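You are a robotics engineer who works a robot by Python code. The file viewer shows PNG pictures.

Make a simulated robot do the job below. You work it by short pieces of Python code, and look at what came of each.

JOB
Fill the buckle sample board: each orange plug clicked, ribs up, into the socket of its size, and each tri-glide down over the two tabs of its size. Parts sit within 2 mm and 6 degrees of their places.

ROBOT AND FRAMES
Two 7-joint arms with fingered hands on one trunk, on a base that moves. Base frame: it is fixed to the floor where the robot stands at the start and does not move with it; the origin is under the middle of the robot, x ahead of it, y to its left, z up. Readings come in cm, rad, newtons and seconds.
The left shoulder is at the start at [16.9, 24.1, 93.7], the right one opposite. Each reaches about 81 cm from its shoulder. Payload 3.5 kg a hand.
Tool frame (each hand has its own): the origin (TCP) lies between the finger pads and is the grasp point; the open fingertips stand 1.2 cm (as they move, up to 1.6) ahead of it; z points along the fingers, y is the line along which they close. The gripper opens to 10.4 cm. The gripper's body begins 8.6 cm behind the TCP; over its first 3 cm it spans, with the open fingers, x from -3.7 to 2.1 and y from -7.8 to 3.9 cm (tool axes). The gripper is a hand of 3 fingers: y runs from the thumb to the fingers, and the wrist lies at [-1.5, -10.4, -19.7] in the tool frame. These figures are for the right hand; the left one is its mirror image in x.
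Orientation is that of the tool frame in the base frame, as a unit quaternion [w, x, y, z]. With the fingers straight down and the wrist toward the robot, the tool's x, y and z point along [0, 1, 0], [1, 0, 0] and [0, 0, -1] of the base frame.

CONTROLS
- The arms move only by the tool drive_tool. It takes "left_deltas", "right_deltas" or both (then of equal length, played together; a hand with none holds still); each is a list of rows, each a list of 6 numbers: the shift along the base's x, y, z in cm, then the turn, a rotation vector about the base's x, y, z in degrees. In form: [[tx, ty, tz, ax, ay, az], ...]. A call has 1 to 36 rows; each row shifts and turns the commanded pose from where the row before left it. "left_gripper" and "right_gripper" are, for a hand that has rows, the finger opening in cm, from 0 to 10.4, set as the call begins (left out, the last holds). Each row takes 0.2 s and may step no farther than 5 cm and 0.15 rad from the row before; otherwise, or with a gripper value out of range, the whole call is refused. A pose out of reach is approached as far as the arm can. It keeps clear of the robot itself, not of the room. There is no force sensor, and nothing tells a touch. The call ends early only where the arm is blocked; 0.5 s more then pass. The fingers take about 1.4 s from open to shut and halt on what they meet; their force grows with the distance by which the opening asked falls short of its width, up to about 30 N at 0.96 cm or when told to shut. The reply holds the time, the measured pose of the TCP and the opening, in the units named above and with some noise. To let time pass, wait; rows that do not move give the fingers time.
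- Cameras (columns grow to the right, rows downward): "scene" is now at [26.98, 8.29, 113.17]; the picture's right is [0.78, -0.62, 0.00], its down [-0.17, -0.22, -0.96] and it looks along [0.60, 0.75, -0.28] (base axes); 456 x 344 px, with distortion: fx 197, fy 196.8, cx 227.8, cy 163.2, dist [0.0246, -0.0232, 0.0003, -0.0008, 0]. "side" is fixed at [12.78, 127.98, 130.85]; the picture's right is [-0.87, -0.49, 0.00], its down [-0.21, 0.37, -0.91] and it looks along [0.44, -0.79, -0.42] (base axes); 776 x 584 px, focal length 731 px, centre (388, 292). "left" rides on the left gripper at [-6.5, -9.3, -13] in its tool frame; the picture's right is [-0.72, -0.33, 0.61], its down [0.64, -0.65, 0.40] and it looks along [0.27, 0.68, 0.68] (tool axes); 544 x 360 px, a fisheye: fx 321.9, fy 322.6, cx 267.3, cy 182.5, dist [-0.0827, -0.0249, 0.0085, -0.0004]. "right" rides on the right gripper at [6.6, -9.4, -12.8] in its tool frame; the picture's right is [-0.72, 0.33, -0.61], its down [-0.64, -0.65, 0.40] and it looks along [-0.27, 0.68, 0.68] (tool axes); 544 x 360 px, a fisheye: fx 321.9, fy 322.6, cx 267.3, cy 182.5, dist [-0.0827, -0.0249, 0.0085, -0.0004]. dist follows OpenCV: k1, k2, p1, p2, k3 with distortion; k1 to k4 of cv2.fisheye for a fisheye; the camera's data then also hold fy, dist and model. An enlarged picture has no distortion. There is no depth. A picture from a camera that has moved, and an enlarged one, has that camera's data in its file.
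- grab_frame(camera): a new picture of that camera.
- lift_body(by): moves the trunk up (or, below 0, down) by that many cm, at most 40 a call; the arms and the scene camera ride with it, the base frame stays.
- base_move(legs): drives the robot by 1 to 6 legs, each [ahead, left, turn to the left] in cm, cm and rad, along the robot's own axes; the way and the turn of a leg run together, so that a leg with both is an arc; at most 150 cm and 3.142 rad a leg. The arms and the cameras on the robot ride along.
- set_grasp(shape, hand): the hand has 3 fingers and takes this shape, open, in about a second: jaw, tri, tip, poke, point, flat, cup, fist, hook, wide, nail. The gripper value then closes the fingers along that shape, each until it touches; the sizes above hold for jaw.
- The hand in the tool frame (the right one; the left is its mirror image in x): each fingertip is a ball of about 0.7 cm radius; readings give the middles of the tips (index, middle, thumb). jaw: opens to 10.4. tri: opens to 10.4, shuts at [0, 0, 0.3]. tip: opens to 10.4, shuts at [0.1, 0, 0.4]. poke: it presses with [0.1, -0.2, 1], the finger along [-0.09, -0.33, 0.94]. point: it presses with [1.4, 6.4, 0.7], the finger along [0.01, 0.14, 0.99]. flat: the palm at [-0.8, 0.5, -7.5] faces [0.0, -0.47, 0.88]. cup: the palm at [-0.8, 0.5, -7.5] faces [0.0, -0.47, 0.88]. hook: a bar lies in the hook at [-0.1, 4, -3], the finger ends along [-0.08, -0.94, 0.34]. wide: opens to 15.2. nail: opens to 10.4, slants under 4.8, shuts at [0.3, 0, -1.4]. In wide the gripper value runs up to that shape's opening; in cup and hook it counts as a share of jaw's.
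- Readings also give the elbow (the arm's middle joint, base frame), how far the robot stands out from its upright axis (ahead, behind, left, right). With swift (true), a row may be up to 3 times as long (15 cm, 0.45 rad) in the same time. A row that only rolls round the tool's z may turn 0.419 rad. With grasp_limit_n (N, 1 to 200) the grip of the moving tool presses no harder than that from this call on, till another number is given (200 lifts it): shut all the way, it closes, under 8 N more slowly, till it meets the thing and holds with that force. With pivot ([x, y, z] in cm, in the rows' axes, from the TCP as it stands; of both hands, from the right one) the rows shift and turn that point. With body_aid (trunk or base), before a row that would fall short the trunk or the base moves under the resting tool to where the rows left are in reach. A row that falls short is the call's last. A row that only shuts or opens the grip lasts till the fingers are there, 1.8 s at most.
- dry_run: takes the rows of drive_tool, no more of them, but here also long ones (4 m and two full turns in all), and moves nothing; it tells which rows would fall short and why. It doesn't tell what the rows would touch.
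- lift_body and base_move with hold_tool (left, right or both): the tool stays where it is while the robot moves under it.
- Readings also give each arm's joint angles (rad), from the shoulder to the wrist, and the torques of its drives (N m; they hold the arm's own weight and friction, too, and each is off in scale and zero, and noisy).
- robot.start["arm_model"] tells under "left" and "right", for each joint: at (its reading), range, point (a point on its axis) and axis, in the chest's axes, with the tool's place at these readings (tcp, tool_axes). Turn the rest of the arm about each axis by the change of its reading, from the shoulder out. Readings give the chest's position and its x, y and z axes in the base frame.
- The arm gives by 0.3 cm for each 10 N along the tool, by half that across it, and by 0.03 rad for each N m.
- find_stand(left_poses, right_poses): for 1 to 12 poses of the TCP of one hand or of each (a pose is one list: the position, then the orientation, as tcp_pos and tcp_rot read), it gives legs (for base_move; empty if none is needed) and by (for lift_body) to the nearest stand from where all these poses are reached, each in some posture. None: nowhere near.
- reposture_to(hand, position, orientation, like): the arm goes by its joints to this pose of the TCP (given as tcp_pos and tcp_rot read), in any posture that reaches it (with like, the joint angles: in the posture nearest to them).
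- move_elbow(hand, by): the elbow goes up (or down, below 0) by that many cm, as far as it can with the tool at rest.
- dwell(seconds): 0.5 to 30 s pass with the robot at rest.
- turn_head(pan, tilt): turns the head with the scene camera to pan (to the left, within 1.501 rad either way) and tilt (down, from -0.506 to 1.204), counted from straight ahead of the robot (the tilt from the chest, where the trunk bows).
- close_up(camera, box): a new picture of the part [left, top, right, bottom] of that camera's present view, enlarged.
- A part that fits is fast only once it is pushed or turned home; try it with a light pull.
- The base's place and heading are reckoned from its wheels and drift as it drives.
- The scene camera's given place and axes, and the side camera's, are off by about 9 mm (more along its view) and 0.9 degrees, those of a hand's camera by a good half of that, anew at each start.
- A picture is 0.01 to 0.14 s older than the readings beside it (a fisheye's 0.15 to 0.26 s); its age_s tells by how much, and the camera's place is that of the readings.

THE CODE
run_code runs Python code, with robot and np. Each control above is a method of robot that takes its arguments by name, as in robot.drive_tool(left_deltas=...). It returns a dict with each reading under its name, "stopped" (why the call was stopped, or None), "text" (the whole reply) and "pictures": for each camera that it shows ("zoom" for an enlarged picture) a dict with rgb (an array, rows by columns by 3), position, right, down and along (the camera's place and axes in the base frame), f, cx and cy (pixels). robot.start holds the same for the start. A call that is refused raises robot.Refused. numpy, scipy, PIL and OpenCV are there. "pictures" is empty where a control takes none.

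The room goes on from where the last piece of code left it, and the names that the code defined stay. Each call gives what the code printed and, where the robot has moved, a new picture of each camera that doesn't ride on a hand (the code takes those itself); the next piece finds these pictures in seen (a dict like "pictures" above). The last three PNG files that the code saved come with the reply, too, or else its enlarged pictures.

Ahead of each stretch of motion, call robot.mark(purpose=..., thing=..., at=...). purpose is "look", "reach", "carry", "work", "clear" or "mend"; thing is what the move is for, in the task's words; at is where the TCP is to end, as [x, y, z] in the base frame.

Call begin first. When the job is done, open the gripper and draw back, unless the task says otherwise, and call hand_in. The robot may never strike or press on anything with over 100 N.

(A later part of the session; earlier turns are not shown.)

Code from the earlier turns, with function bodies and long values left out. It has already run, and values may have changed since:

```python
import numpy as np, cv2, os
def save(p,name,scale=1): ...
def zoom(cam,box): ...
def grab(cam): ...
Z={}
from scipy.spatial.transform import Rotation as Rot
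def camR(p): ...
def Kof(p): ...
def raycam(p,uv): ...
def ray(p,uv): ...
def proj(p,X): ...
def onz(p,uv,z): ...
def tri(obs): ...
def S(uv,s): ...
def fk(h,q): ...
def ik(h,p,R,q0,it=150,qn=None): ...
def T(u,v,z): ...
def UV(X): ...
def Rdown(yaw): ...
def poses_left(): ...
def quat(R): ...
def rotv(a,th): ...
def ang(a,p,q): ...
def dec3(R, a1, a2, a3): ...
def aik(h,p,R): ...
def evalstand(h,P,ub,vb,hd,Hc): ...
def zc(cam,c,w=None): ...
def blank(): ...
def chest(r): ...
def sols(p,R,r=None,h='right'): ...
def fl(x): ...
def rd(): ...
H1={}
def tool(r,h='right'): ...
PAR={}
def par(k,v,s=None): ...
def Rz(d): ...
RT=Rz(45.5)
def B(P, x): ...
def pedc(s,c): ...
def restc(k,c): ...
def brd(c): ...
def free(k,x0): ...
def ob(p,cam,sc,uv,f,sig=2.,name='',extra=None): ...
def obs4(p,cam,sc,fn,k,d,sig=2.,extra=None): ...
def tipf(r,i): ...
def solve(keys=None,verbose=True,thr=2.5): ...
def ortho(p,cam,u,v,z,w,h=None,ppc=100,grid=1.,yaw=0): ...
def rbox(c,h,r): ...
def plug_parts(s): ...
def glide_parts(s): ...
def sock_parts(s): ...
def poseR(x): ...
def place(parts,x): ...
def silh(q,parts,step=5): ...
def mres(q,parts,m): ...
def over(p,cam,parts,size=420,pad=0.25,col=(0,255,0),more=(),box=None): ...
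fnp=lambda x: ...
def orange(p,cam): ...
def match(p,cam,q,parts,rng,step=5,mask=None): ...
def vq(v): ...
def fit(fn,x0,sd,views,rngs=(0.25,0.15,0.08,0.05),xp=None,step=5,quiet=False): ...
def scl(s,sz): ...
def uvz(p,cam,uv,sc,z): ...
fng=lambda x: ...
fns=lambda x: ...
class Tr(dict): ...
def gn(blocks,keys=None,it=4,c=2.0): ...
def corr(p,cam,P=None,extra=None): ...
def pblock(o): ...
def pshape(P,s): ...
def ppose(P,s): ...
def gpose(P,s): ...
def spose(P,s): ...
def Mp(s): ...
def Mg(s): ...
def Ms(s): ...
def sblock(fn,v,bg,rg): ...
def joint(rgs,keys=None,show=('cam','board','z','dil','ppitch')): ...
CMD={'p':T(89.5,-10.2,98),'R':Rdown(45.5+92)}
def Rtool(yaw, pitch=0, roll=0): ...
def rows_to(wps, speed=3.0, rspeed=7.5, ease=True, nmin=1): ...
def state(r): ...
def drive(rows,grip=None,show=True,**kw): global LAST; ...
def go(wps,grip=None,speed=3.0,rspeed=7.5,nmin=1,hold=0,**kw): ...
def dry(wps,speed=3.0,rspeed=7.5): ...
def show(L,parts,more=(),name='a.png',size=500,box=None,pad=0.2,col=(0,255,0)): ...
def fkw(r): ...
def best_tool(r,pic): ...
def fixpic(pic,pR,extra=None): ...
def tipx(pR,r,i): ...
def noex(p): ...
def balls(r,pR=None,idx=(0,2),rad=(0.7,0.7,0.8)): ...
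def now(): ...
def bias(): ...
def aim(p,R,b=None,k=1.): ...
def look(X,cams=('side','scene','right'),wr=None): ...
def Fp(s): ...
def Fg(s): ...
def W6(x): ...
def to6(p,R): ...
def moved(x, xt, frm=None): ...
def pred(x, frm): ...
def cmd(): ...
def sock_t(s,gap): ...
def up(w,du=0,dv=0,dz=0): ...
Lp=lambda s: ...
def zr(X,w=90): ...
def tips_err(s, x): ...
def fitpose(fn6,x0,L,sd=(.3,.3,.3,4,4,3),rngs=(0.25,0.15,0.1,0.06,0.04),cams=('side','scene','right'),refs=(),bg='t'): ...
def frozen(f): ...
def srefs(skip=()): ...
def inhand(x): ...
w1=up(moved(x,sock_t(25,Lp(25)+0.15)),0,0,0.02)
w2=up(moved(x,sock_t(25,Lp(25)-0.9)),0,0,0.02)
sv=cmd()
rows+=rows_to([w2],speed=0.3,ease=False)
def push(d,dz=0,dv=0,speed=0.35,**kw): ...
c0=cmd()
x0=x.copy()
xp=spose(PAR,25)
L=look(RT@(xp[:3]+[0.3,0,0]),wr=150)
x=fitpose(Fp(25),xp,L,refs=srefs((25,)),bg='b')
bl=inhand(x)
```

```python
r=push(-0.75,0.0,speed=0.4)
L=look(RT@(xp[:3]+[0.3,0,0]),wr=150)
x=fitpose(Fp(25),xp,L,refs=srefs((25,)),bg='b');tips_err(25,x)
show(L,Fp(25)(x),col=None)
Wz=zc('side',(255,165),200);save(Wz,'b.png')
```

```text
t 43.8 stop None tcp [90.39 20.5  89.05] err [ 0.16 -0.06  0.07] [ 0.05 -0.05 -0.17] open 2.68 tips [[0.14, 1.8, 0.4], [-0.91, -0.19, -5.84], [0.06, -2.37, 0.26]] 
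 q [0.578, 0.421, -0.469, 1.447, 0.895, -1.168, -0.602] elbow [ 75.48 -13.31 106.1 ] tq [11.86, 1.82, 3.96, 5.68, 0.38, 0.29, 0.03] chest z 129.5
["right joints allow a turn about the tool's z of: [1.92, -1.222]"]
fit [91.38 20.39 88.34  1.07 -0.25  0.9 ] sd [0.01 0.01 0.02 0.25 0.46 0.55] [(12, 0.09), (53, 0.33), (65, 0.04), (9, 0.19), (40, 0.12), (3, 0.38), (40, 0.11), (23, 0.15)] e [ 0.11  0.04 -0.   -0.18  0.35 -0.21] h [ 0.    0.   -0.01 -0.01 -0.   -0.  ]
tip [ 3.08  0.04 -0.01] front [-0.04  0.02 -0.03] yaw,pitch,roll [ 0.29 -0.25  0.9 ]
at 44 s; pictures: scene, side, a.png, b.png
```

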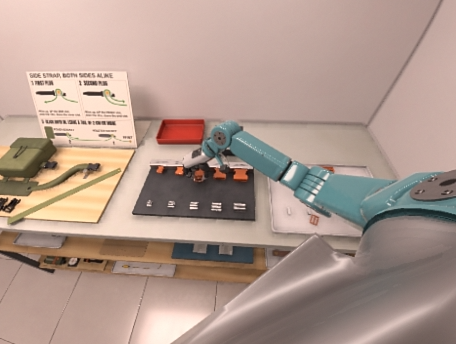

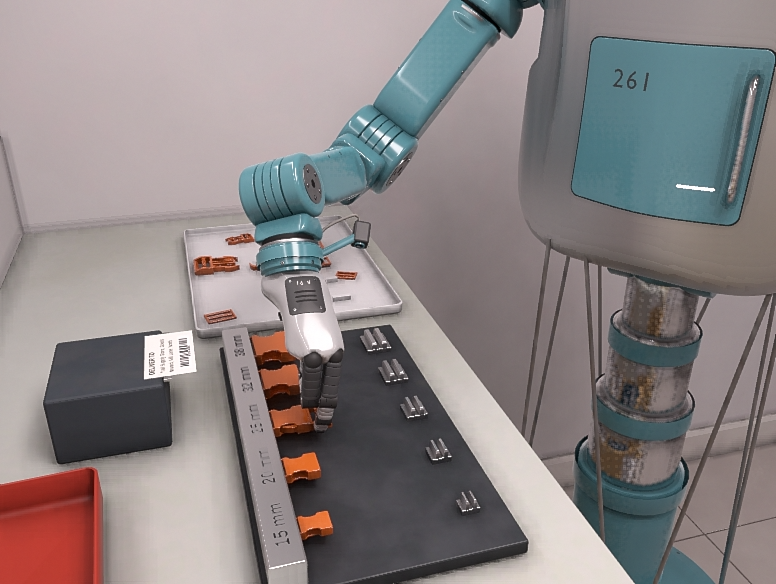

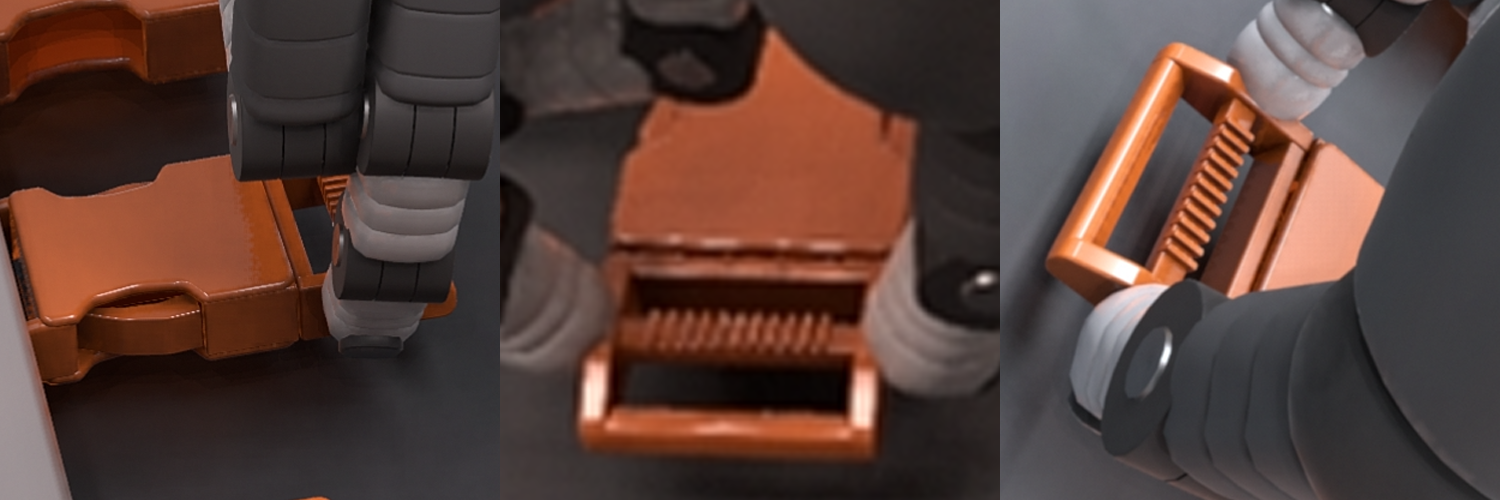

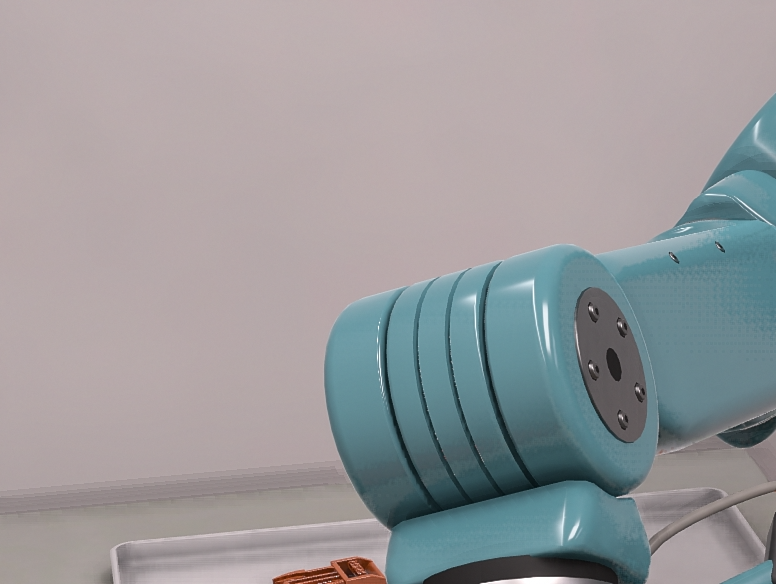

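```python
from scipy.spatial.transform import Slerp
def arc(w,h0=2.5,h1=2.5,ztop=None,vmax=3.6,rmax=7.8,v0=0.7,v1=0.35,d0=(0,0,0),d1=(0,0,0),rot=None,r0=0.08,r1=0.85):
    # rise, cross, sink on one rounded path; turn while crossing
    p0,R0=cmd();p1,R1=w;ztop=ztop or max(p0[2]+h0,p1[2]+h1)+0.5
    a=p0+T(*d0);a[2]=ztop;b=p1+T(*d1);b[2]=ztop;Ld=np.linalg.norm(b-a);e=(b-a)/max(Ld,1e-6);k=min(5,Ld/2)
    a0=p0+(a-p0)*min(1,h0*0.6/max(ztop-p0[2],1e-6));b0=p1+(b-p1)*min(1,h1*0.6/max(ztop-p1[2],1e-6));t=np.linspace(0,1,30)[:,None]
    bz=lambda A,B_,C:(1-t)**2*A+2*t*(1-t)*B_+t*t*C
    P=np.vstack([p0+(a0-p0)*t,bz(a0,a,a+e*k),a+e*k+(b-a-2*e*k)*t,bz(b-e*k,b,b0),b0+(p1-b0)*t])
    s=np.r_[0,np.cumsum(np.linalg.norm(np.diff(P,axis=0),axis=1)+1e-9)];Sx=s[-1];ss=np.linspace(0,Sx,400);P=np.stack([np.interp(ss,s,P[:,i]) for i in range(3)],1)
    sa=np.linalg.norm(a0-p0);sb=Sx-np.linalg.norm(b0-p1);f=np.clip((ss-sa)/(sb-sa),0,1);f=0.5*f+0.5*(3*f**2-2*f**3)
    rv=Rot.from_matrix(R1@R0.T).as_rotvec()
    if rot is not None and np.sign(rv[2])!=rot and np.linalg.norm(rv)>2: rv=rv*(1-2*np.pi/np.linalg.norm(rv))
    v=np.minimum(vmax,np.minimum(np.sqrt(v0**2+1.2*ss),np.sqrt(v1**2+0.8*(Sx-ss))))
    dt=np.maximum(np.diff(ss)/v[1:],np.diff(f)*np.degrees(np.linalg.norm(rv))/rmax);tt=np.r_[0,np.cumsum(dt)];n=int(np.ceil(tt[-1]))
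    out=[];pp,ff=p0,0
    for t_ in np.linspace(0,tt[-1],n+1)[1:]:
        p=np.array([np.interp(t_,tt,P[:,i]) for i in range(3)]);g=np.interp(t_,tt,f);out.append(fl(np.r_[p-pp,np.degrees(rv*(g-ff))]));pp,ff=p,g
    return out
def check(rows):
    t=robot.dry_run(right_deltas=rows)['text'].split('\n');print(len(rows),'rows:',t[0] if 'every row' in t[0] else t);return 'every row' in t[0]
def grasp_pose(s,back,z,roll=-1.5,flip=False):
    x=ppose(PAR,s);g=x[:3]+poseR(x)@[-back,0,0];return T(g[0],g[1],z),Rtool(90+x[3],0,roll)
robot.mark(purpose='clear',thing='25 mm plug',at=fl(CMD['p']+[0,0,2.5]))
w=grasp_pose(32,1.1,86.66)
rows=arc(w,h0=2.5,h1=3,ztop=92.5,d0=(-1,0,0))
if check(rows):
    drive([[0.]*6],grip=5.6,show=False)
    robot.mark(purpose='reach',thing='32 mm plug',at=fl(w[0]))
    r=drive(rows)
    x=ppose(PAR,32);L=look(RT@x[:3],wr=170)
    x=fitpose(Fp(32),x,L);bl=inhand(x)
    show(L,Fp(32)(x),[(bl,(0,255,255))])
```

```text
20 rows: every row is in reach
t 49.5 stop None tcp [ 88.49 -23.14  86.84] err [-0.03 -0.12  0.18] [-0.02 -0.31  0.19] open 5.58 tips [[0.0, 3.39, 0.34], [-0.96, -0.34, -4.65], [0.1, -3.57, 0.3]] 
 q [-0.714, 0.525, 0.695, 1.946, 1.04, -0.862, -0.372] elbow [ 53.36 -37.26 109.94] tq [-0.66, 4.04, 5.91, 4.37, 0.15, 0.61, -0.05] chest z 129.48
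["right joints allow a turn about the tool's z of: [1.571, -3.316]"]
fit [ 89.15 -23.92  85.95 -55.81   2.16   0.11] sd [0.01 0.04 0.02 0.14 0.12 0.15] [(90, 0.06), (136, 0.22), (122, 0.04)] e [ 0.07 -0.02  0.02  0.28  0.32 -0.22] h [ 0.01 -0.   -0.01 -0.    0.01 -0.  ]
balls in part [array([-1.03,  3.34,  0.51]), array([-1.11, -3.62,  0.35])]
at 50 s; pictures: scene, side, a.png
```

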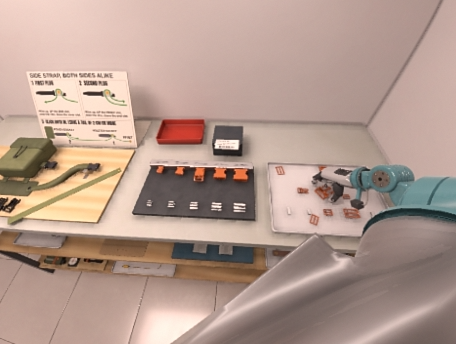

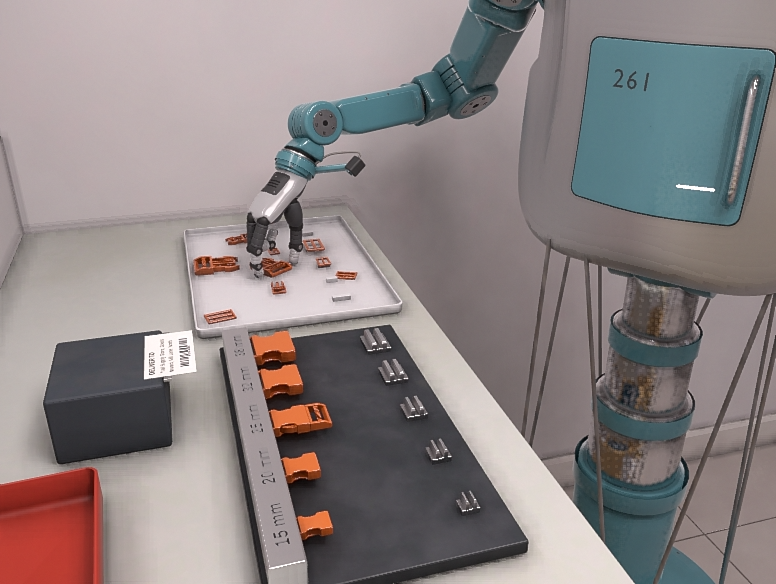

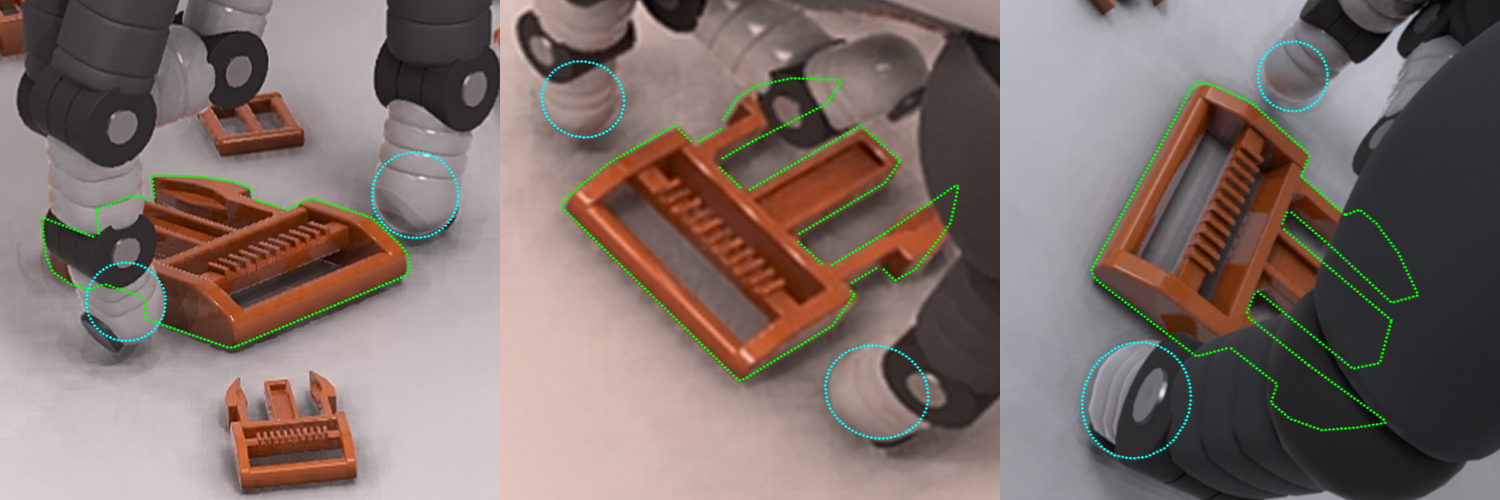

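```python
w=grasp_pose(32,1.1,86.52,roll=0.0)
r=go([up(w,0.03,0.1,0)],speed=1,show=False)
r=drive([[0.]*6],grip=0,grasp_limit_n=5)
L=look(RT@x[:3],wr=170)
x=fitpose(Fp(32),x,L);bl=inhand(x)
show(L,Fp(32)(x),[(bl,(0,255,255))])
```

```text
t 51.2 stop None tcp [ 88.71 -23.06  86.69] err [ 0.16 -0.14  0.17] [ 0.25  0.06 -0.26] open 3.78 tips [[-0.03, 2.57, 0.33], [-0.96, -0.34, -4.65], [0.0, -2.87, 0.27]] 
 q [-0.702, 0.539, 0.686, 1.943, 1.018, -0.89, -0.333] elbow [ 54.01 -37.34 109.87] tq [-1.56, 4.35, 5.51, 4.05, 0.11, 0.34, -0.04] chest z 129.49
["right joints allow a turn about the tool's z of: [4.712, -3.316]"]
fit [ 89.13 -23.92  85.96 -56.14   2.19   0.09] sd [0.01 0.04 0.02 0.16 0.12 0.16] [(98, 0.08), (128, 0.29), (101, 0.05)] e [-0.06 -0.01  0.05  0.09 -0.25 -0.01] h [ 0.01  0.   -0.01 -0.01  0.01  0.  ]
balls in part [array([-0.91,  2.69,  0.36]), array([-0.94, -2.75,  0.41])]
at 51 s; pictures: scene, side, a.png
```

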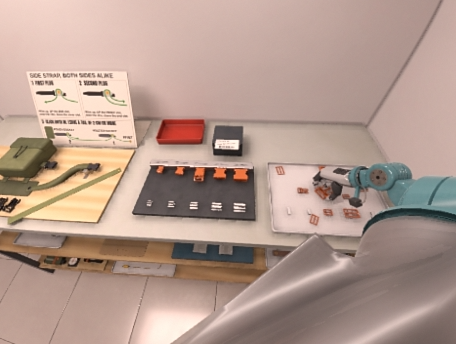

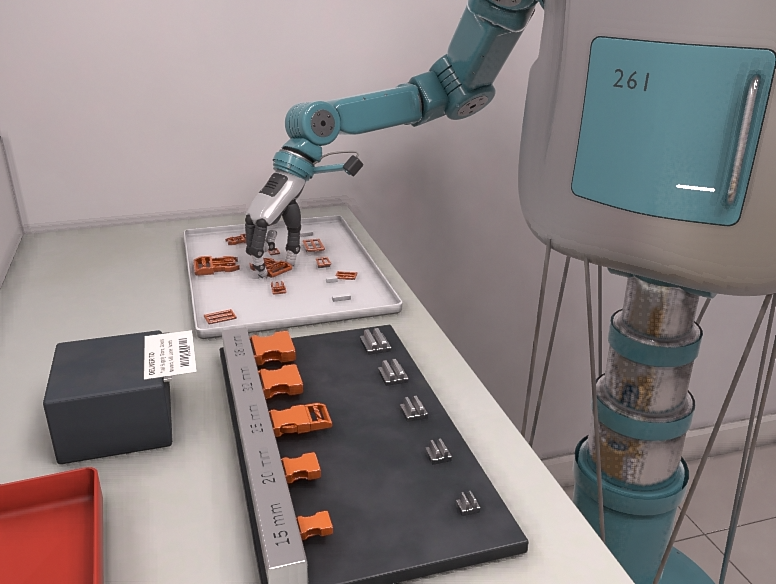

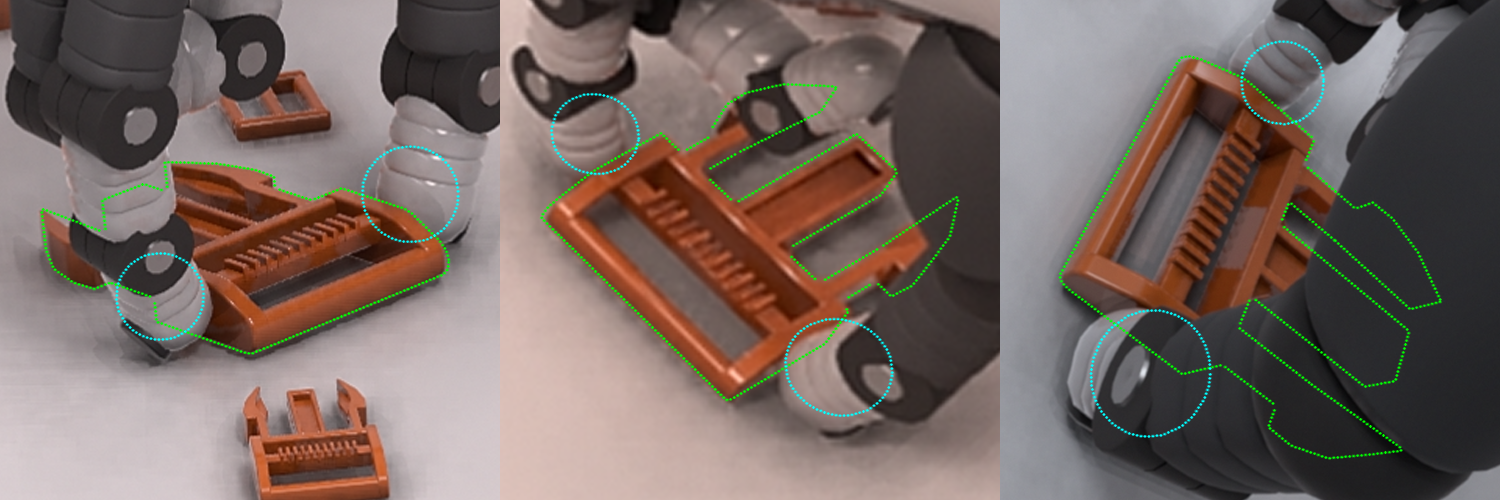

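```python
def carry_plug(s,x,gap=0.35,rot=None,ztop=92,dz=0.05,dv=0.):
    global c0,x0,L,bl
    c0=cmd();x0=x.copy();w=up(moved(x,sock_t(s,Lp(s)+gap)),0,dv,dz)
    rows=arc(w,h0=2.5,h1=2.2,ztop=ztop,d1=(-0.8,0,0),rot=rot,v0=0.4)
    if not check(rows):return x
    robot.mark(purpose='carry',thing=f'{s} mm plug',at=fl(w[0]))
    drive(rows)
    return see_plug(s,pred(x0,c0))
def see_plug(s,xp,rngs=(0.4,0.25,0.15,0.1,0.06,0.04),col=(0,255,0),sd=(.3,.3,.3,4,4,3)):
    global L,bl
    L=look(RT@(xp[:3]+[0.7,0,0]),wr=110+2*s)
    x=fitpose(Fp(s),xp,L,refs=srefs((s,)),bg='b',rngs=rngs,sd=sd);tips_err(s,x);bl=inhand(x)
    show(L,Fp(s)(x),[(Ms(s)(PAR)+bl,(0,255,255))] if col else [],col=col);return x
x=carry_plug(32,x)
```

```text
18 rows: every row is in reach
t 55.2 stop None tcp [85.9  12.88 88.86] err [ 0.13  0.01 -0.06] [0.32 0.1  0.04] open 3.62 tips [[0.09, 2.48, 0.4], [-0.92, -0.32, -5.72], [0.05, -2.74, 0.32]] 
 q [0.312, 0.606, -0.38, 1.798, 0.941, -1.182, -0.522] elbow [ 72.79 -21.69 105.47] tq [9.96, 2.86, 5.13, 5.05, 0.26, 0.58, -0.04] chest z 129.61
["right joints allow a turn about the tool's z of: [1.745, -2.967]"]
fit [87.08 12.86 88.31  0.63  1.82 -0.09] sd [0.01 0.01 0.01 0.16 0.16 0.14] [(123, 0.04), (101, 0.22), (96, 0.07), (10, 0.19), (41, 0.41), (38, 0.37)] e [ 0.09  0.03 -0.02 -0.06  0.21 -0.28] h [ 0.02  0.   -0.   -0.01  0.02  0.01]
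tip [-0.21  0.04 -0.16] front [-3.83  0.05 -0.04] yaw,pitch,roll [-0.15  1.82 -0.09]
balls in part [array([-1.29,  2.59,  0.19]), array([-1.22, -2.63,  0.24])]
at 55 s; pictures: scene, side, a.png
```

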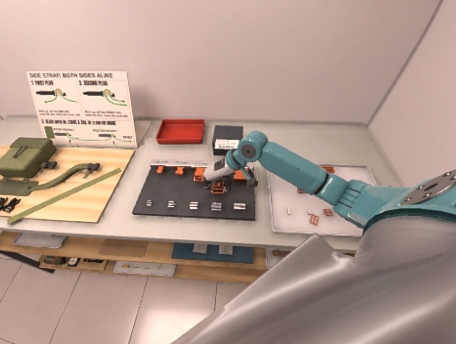

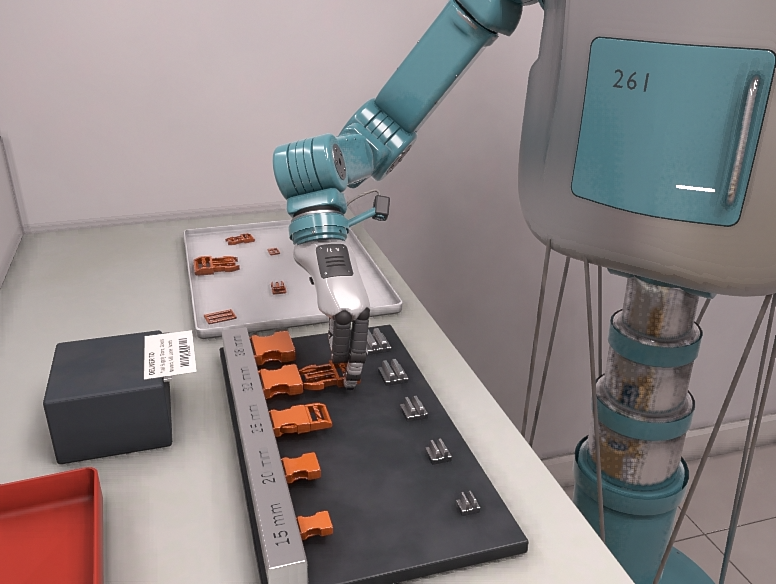

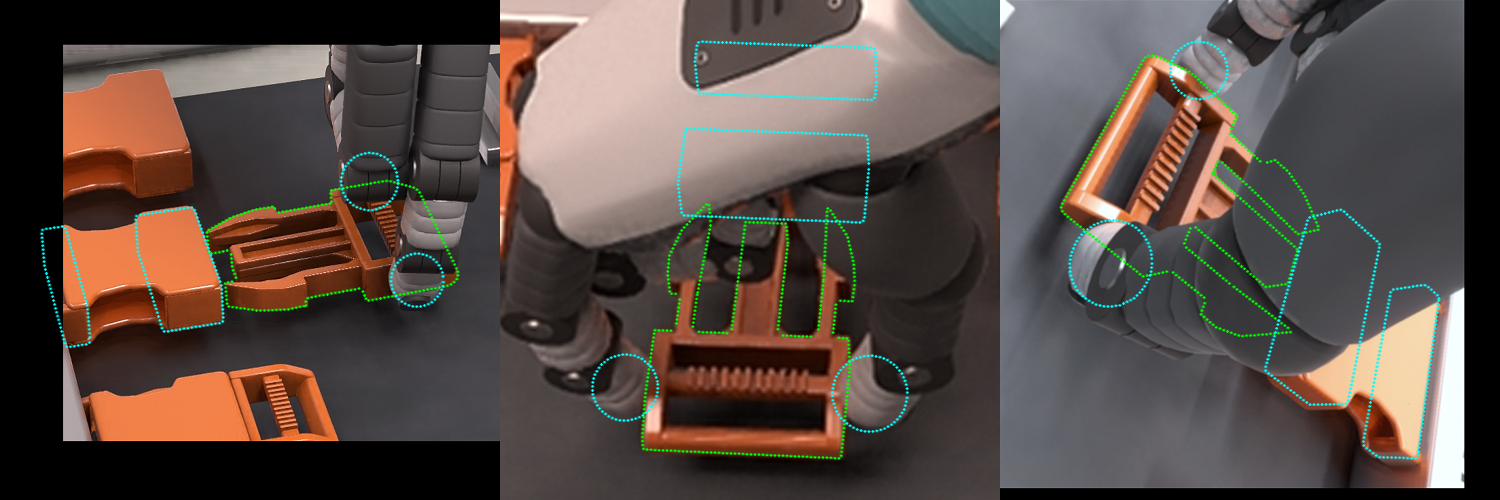

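```python
def enter(s,x,depth,dz=0.03,gap=0.18):
    global c0,x0
    robot.mark(purpose='work',thing=f'{s} mm plug into its socket',at=fl(moved(x,sock_t(s,0))[0]))
    c0=cmd();x0=x.copy()
    w1=up(moved(x,sock_t(s,Lp(s)+gap)),0,0,dz);w2=up(moved(x,sock_t(s,Lp(s)-depth)),0,0,dz)
    rows=rows_to([w1],speed=1,rspeed=3);sv=cmd();CMD['p'],CMD['R']=w1;rows+=rows_to([w2],speed=0.3,ease=False);CMD['p'],CMD['R']=sv
    drive(rows);return see_plug(s,pred(x0,c0))
x=enter(32,x,1.0)
```

```text
t 56.7 stop None tcp [86.9  12.77 89.04] err [-0.06 -0.06  0.09] [ 0.02  0.27 -0.01] open 3.62 tips [[0.09, 2.48, 0.4], [-0.92, -0.32, -5.72], [0.05, -2.74, 0.32]] 
 q [0.326, 0.609, -0.384, 1.78, 0.929, -1.169, -0.541] elbow [ 73.5  -21.55 105.65] tq [10.94, 3.21, 6.43, 4.42, -0.17, 0.81, -0.12] chest z 129.61
["right joints allow a turn about the tool's z of: [1.745, -2.967]"]
fit [88.07 12.82 88.35  0.54  0.09  0.3 ] sd [0.01 0.01 0.01 0.15 0.18 0.14] [(79, 0.05), (87, 0.22), (100, 0.06), (14, 0.25), (41, 0.28), (49, 0.49), (6, 0.03)] e [ 0.01  0.04  0.04 -0.    0.18  0.14] h [ 0.02  0.   -0.01 -0.    0.01 -0.01]
tip [ 0.78 -0.01 -0.  ] front [-2.84  0.    0.  ] yaw,pitch,roll [-0.24  0.09  0.3 ]
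balls in part [array([-1.21,  2.59,  0.26]), array([-1.12, -2.63,  0.37])]
at 57 s; pictures: scene, side, a.png
```

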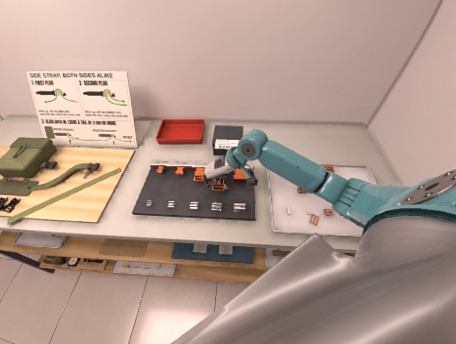

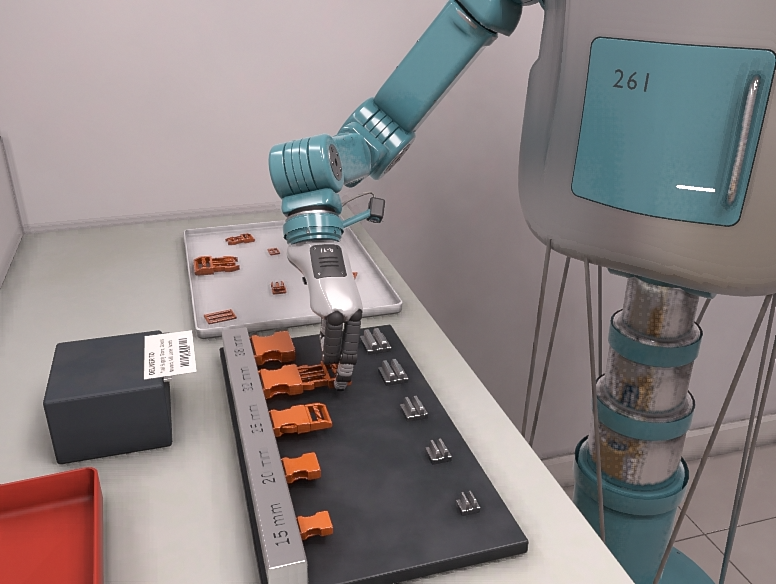

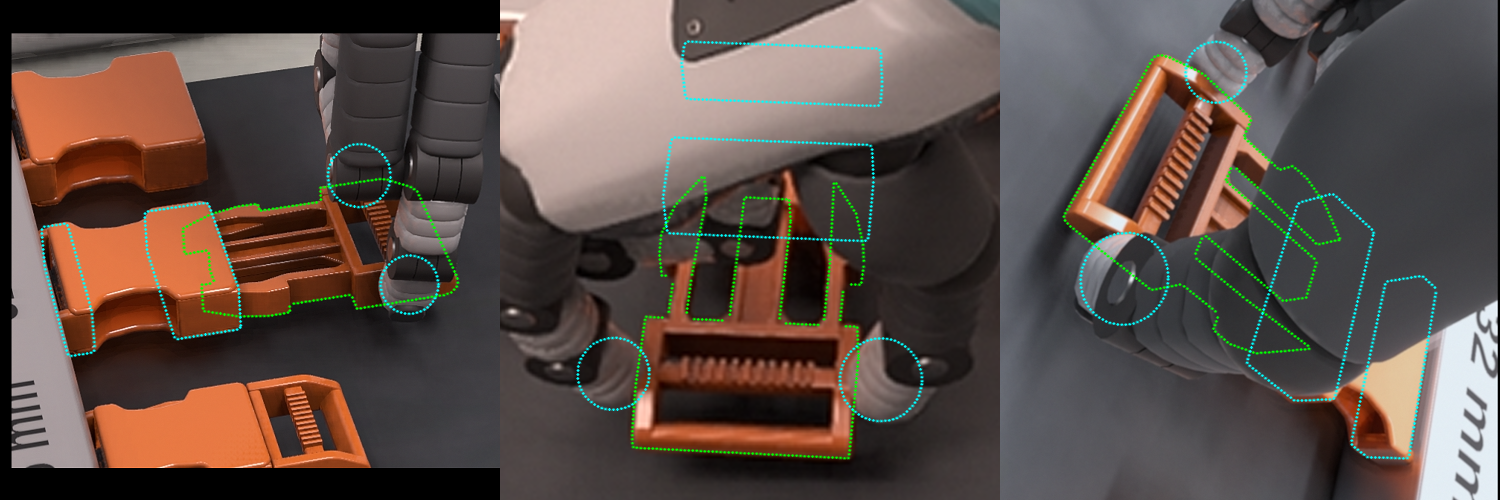

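```python
r=push(3.2,-0.04,grip=0,grasp_limit_n=12,speed=0.4)
x=see_plug(32,spose(PAR,32),col=None)
```

```text
t 59.0 stop None tcp [89.83 12.98 88.85] err [-0.33  0.1  -0.06] [0.17 0.33 0.  ] open 3.7 tips [[-0.01, 2.4, 0.4], [-0.91, -0.3, -5.91], [0.14, -2.71, 0.33]] 
 q [0.396, 0.606, -0.38, 1.662, 0.99, -1.166, -0.625] elbow [ 74.51 -20.34 106.33] tq [12.47, 4.82, 7.99, 3.43, -0.68, 0.99, -0.25] chest z 129.45
["right joints allow a turn about the tool's z of: [1.92, -2.618]"]
fit [90.67 12.88 88.26 -0.27  5.27  1.23] sd [0.   0.01 0.02 0.16 0.48 0.24] [(31, 0.07), (65, 0.25), (83, 0.07), (8, 0.16), (39, 0.13), (3, 0.32), (69, 0.15), (44, 0.03)] e [ 0.07  0.04 -0.03 -0.16  0.31  0.05] h [ 0.   -0.   -0.   -0.01  0.   -0.01]
tip [ 3.36 -0.04 -0.42] front [-0.25  0.02 -0.09] yaw,pitch,roll [-1.06  5.27  1.23]
balls in part [array([-0.8 ,  2.52,  0.16]), array([-0.83, -2.59,  0.31])]
at 59 s; pictures: scene, side, a.png
```

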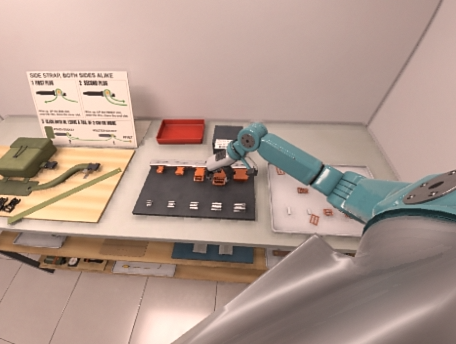

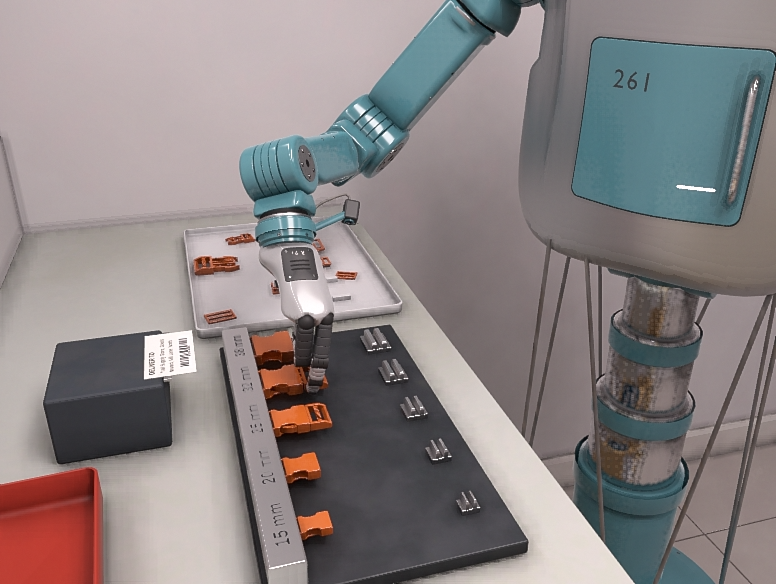

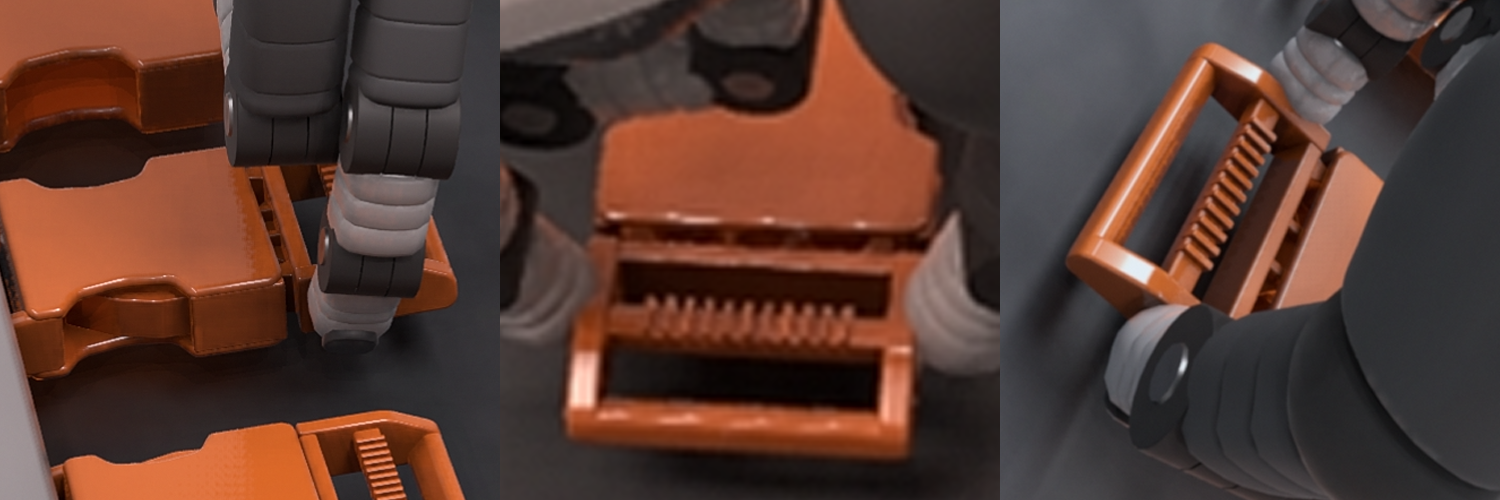

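```python
r=push(0.5,0.0,grip=0,grasp_limit_n=16,speed=0.3)
x=see_plug(32,spose(PAR,32),col=None)
```

```text
t 59.7 stop None tcp [90.07 12.75 88.93] err [-0.59 -0.14  0.02] [ 0.06  0.37 -0.  ] open 3.71 tips [[0.19, 2.36, 0.45], [-0.91, -0.3, -5.91], [0.14, -2.71, 0.33]] 
 q [0.405, 0.606, -0.38, 1.644, 0.998, -1.166, -0.637] elbow [ 74.65 -20.47 106.36] tq [13.91, 5.74, 9.16, 3.91, -0.92, 1.24, -0.25] chest z 129.45
["right joints allow a turn about the tool's z of: [2.094, -2.618]"]
fit [90.87 12.85 88.34  0.39  0.65  0.08] sd [0.   0.01 0.01 0.14 0.35 0.2 ] [(31, 0.06), (62, 0.35), (79, 0.04), (8, 0.15), (37, 0.09), (5, 0.22), (67, 0.15), (46, 0.03)] e [ 0.11  0.01  0.05 -0.17  0.54 -0.06] h [ 0.   -0.    0.   -0.01  0.   -0.01]
tip [ 3.57 -0.04 -0.05] front [-0.05 -0.01 -0.01] yaw,pitch,roll [-0.39  0.65  0.08]
balls in part [array([-0.93,  2.35,  0.08]), array([-0.81, -2.72,  0.21])]
at 60 s; pictures: scene, side, a.png
```

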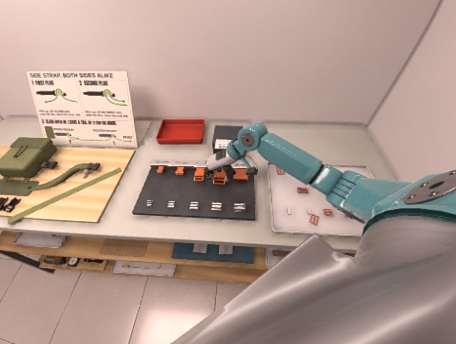

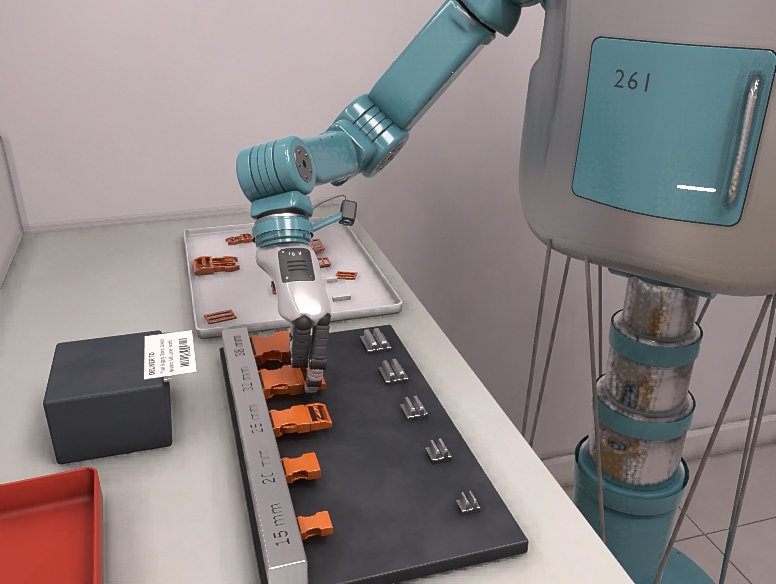

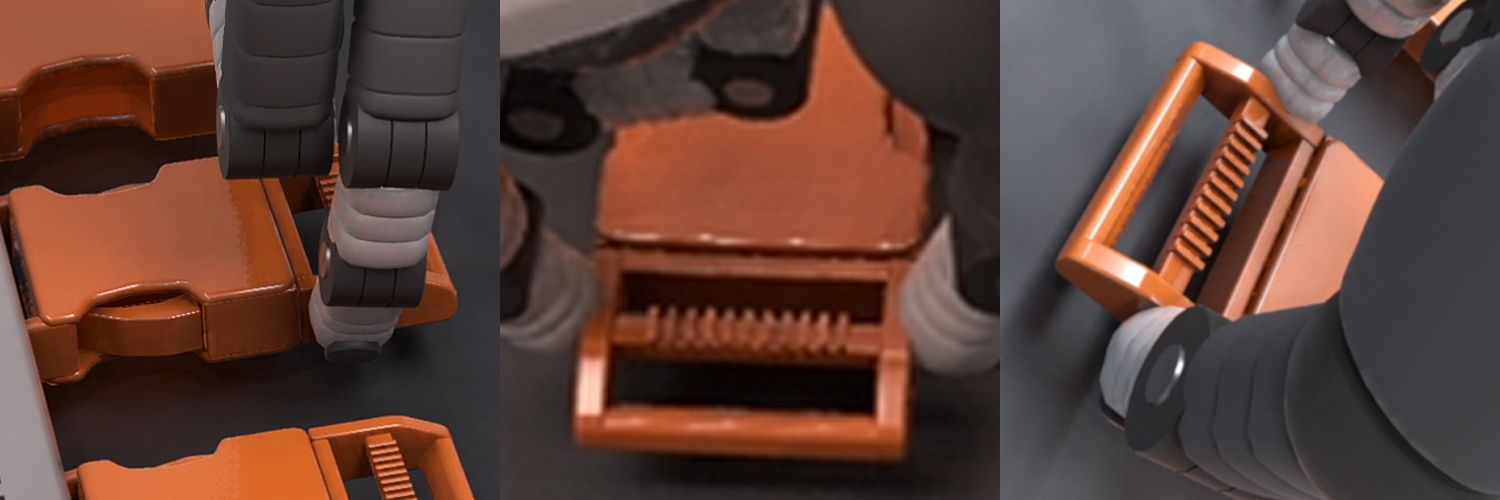

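```python
r=push(-1.0,0.0,speed=0.5)
x=see_plug(32,spose(PAR,32),col=None)
w=grasp_pose(38,1.4,86.58,roll=0)
rows=arc(w,h0=2.5,h1=3,ztop=93,d0=(-1,0,0),d1=(-0.5,0,0),rot=-1);check(rows)
Q,E,M,d=sols(*w);print(M.max(),d)
print('tray walls',uvz(H1['ft'],'scene',[(205,478),(700,484),(1100,498),(215,700),(225,850)],2.5,86.85))
print('tray walls',UV(onz(corr(Z['c'],'side'),S([(8,510),(400,480),(1100,405)],1.5),86.85)),UV(onz(corr(Z['a'],'side'),S([(5,70),(50,480),(95,860)],1.5),86.85)))
```

```text
t 60.4 stop None tcp [89.97 12.81 88.85] err [ 0.3  -0.06 -0.06] [ 0.15 -0.03 -0.36] open 3.64 tips [[0.09, 2.39, 0.43], [-0.91, -0.3, -5.91], [-0.08, -2.72, 0.31]] 
 q [0.389, 0.607, -0.38, 1.67, 0.977, -1.159, -0.616] elbow [ 74.38 -20.79 106.2 ] tq [9.2, 3.37, 4.65, 5.73, 0.49, 0.17, 0.03] chest z 129.57
["right joints allow a turn about the tool's z of: [1.92, -2.618]"]
fit [90.87 12.88 88.33  0.62  0.19  1.24] sd [0.01 0.01 0.01 0.16 0.33 0.36] [(24, 0.05), (61, 0.37), (77, 0.03), (7, 0.09), (38, 0.17), (4, 0.44), (67, 0.17), (45, 0.05)] e [ 0.09  0.04 -0.07 -0.26  0.6  -0.13] h [ 0.   -0.    0.02 -0.01  0.01 -0.01]
tip [ 3.58  0.01 -0.03] front [-0.04  0.02 -0.02] yaw,pitch,roll [-0.16  0.19  1.24]
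balls in part [array([-0.99,  2.46,  0.08]), array([-0.81, -2.64,  0.31])]
29 rows: every row is in reach
0.6016774394463731 47.76134255781918
tray walls [[100.54  -4.87  86.85]
 [101.1  -17.67  86.85]
 [101.22 -27.82  86.85]
 [ 93.28  -4.73  86.85]
 [ 88.86  -4.72  86.85]]
tray walls [[101.34  -5.19  86.85]
 [ 96.27  -4.66  86.85]
 [ 86.88  -4.31  86.85]] [[101.45 -40.8   86.85]
 [101.38 -22.5   86.85]
 [101.29  -9.24  86.85]]
at 60 s; pictures: scene, side, a.png
```

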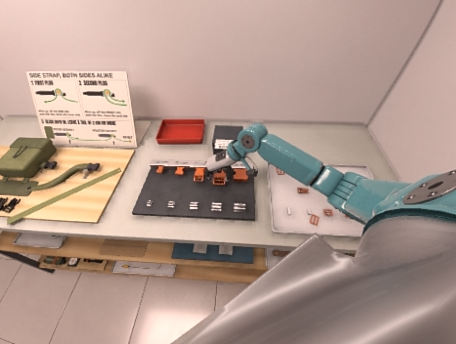

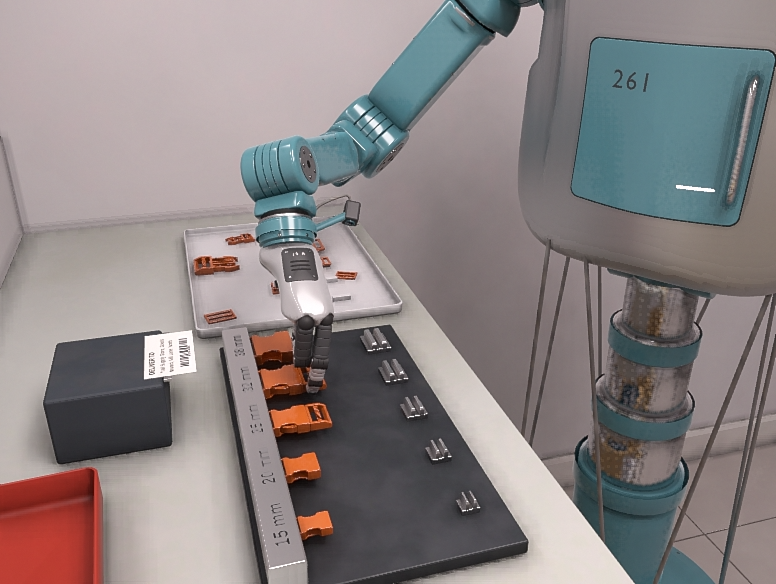

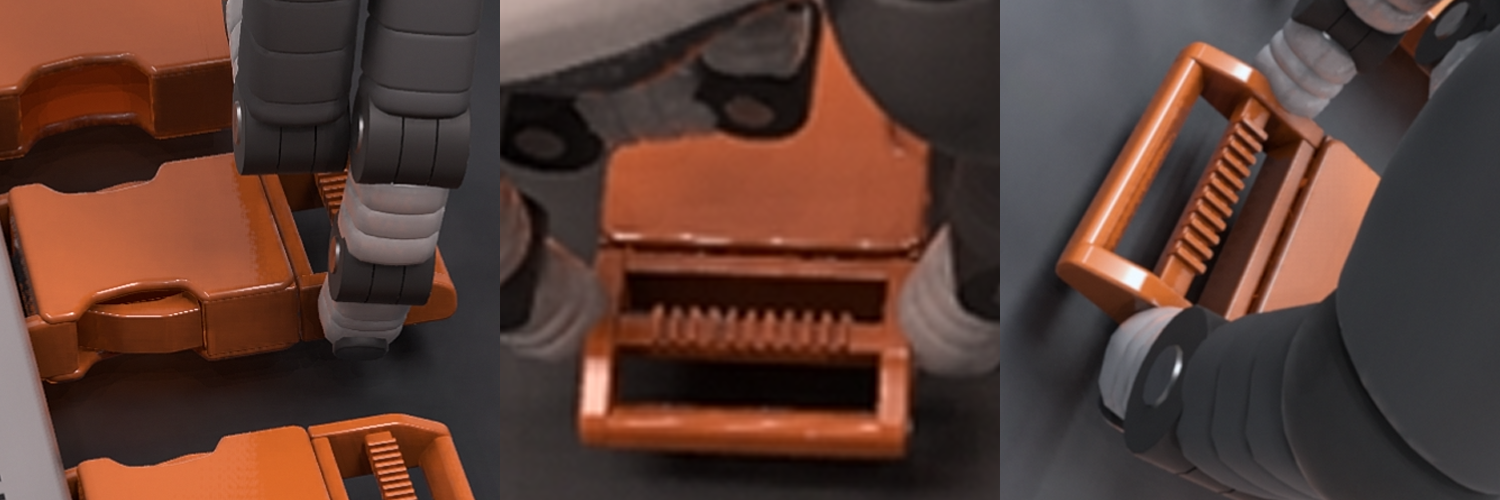

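```python
robot.mark(purpose='clear',thing='32 mm plug',at=fl(CMD['p']+[0,0,2.5]))
drive([[0.]*6],grip=6.1,show=False)
robot.mark(purpose='reach',thing='38 mm plug',at=fl(w[0]))
r=drive(rows)
def see_tray(s,x=None):
    global L,bl
    x=ppose(PAR,s) if x is None else x;L=look(RT@x[:3],wr=110+2*s)
    x=fitpose(Fp(s),x,L);bl=inhand(x);print('ball z over tray',[round(float(b.mean(0)[2]-PAR['ztray'][0]),2) for b in bl])
    show(L,Fp(s)(x),[(bl,(0,255,255))]);return x
x=see_tray(38)
```

```text
t 68.0 stop None tcp [ 99.21 -27.32  86.58] err [-0.07 -0.12  0.  ] [-0.12  0.3  -0.06] open 6.15 tips [[0.01, 3.7, 0.4], [-0.88, -0.38, -4.68], [0.07, -3.91, 0.21]] 
 q [0.29, 0.365, 0.538, 1.41, -0.473, -1.803, 1.503] elbow [ 70.04 -18.57 103.22] tq [7.44, 5.34, 1.2, 6.01, -0.43, 0.16, -0.03] chest z 129.49
["right joints allow a turn about the tool's z of: [1.222, -3.491]"]
fit [  97.89  -27.2    86.01 -180.27    2.42   -0.07] sd [0.01 0.05 0.02 0.16 0.14 0.12] [(122, 0.06), (121, 0.05)] e [ 0.11  0.01  0.01  0.01  0.46 -0.08] h [0. 0. 0. 0. 0. 0.]
balls in part [array([-1.32,  3.75,  0.14]), array([-1.39, -3.86,  0.3 ])]
ball z over tray [0.76, 0.93]
at 68 s; pictures: scene, side, a.png
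```

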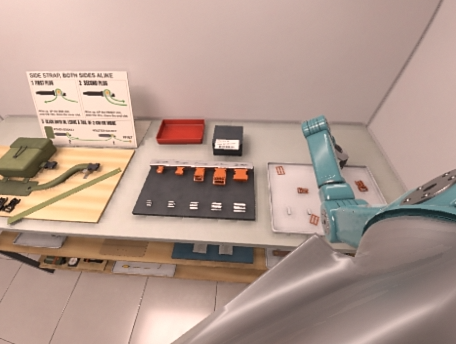

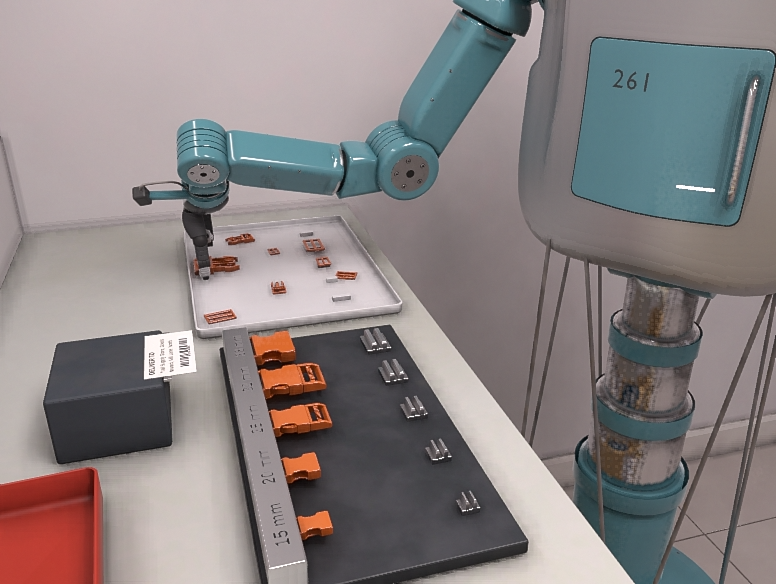

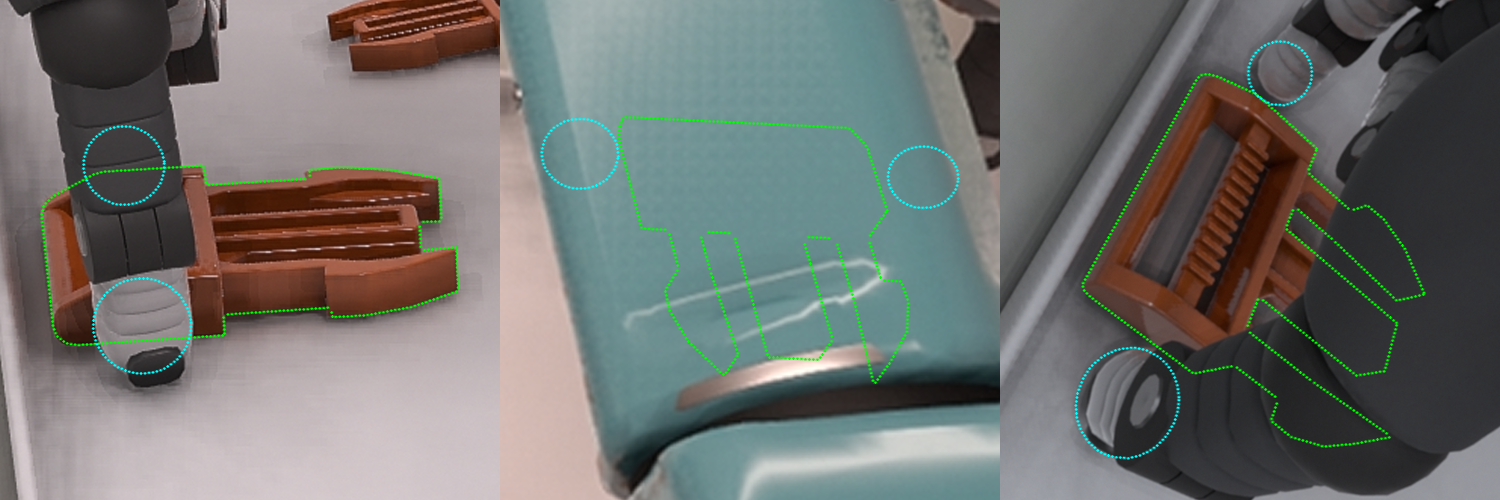

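```python
r=drive([[0.]*6],grip=0,grasp_limit_n=5.5)
x=see_tray(38,x)
```

```text
t 69.2 stop None tcp [ 99.2  -27.33  86.59] err [-0.08 -0.12  0.01] [-0.06  0.15 -0.06] open 4.61 tips [[0.02, 2.87, 0.39], [-0.81, -0.37, -4.84], [0.0, -3.19, 0.32]] 
 q [0.29, 0.365, 0.538, 1.412, -0.473, -1.803, 1.503] elbow [ 70.08 -18.66 102.93] tq [8.1, 5.84, 1.01, 5.79, -0.45, 0.2, -0.03] chest z 129.49
["right joints allow a turn about the tool's z of: [1.222, -3.491]"]
fit [  97.93  -27.     86.08 -180.15    2.91   -0.06] sd [0.01 0.06 0.02 0.17 0.14 0.12] [(121, 0.07), (105, 0.06)] e [ 0.04  0.05  0.05 -0.16  0.09  0.01] h [0. 0. 0. 0. 0. 0.]
balls in part [array([-1.28,  3.12,  0.08]), array([-1.27, -2.94,  0.13])]
ball z over tray [0.77, 0.83]
at 69 s; pictures: scene, side, a.png
```

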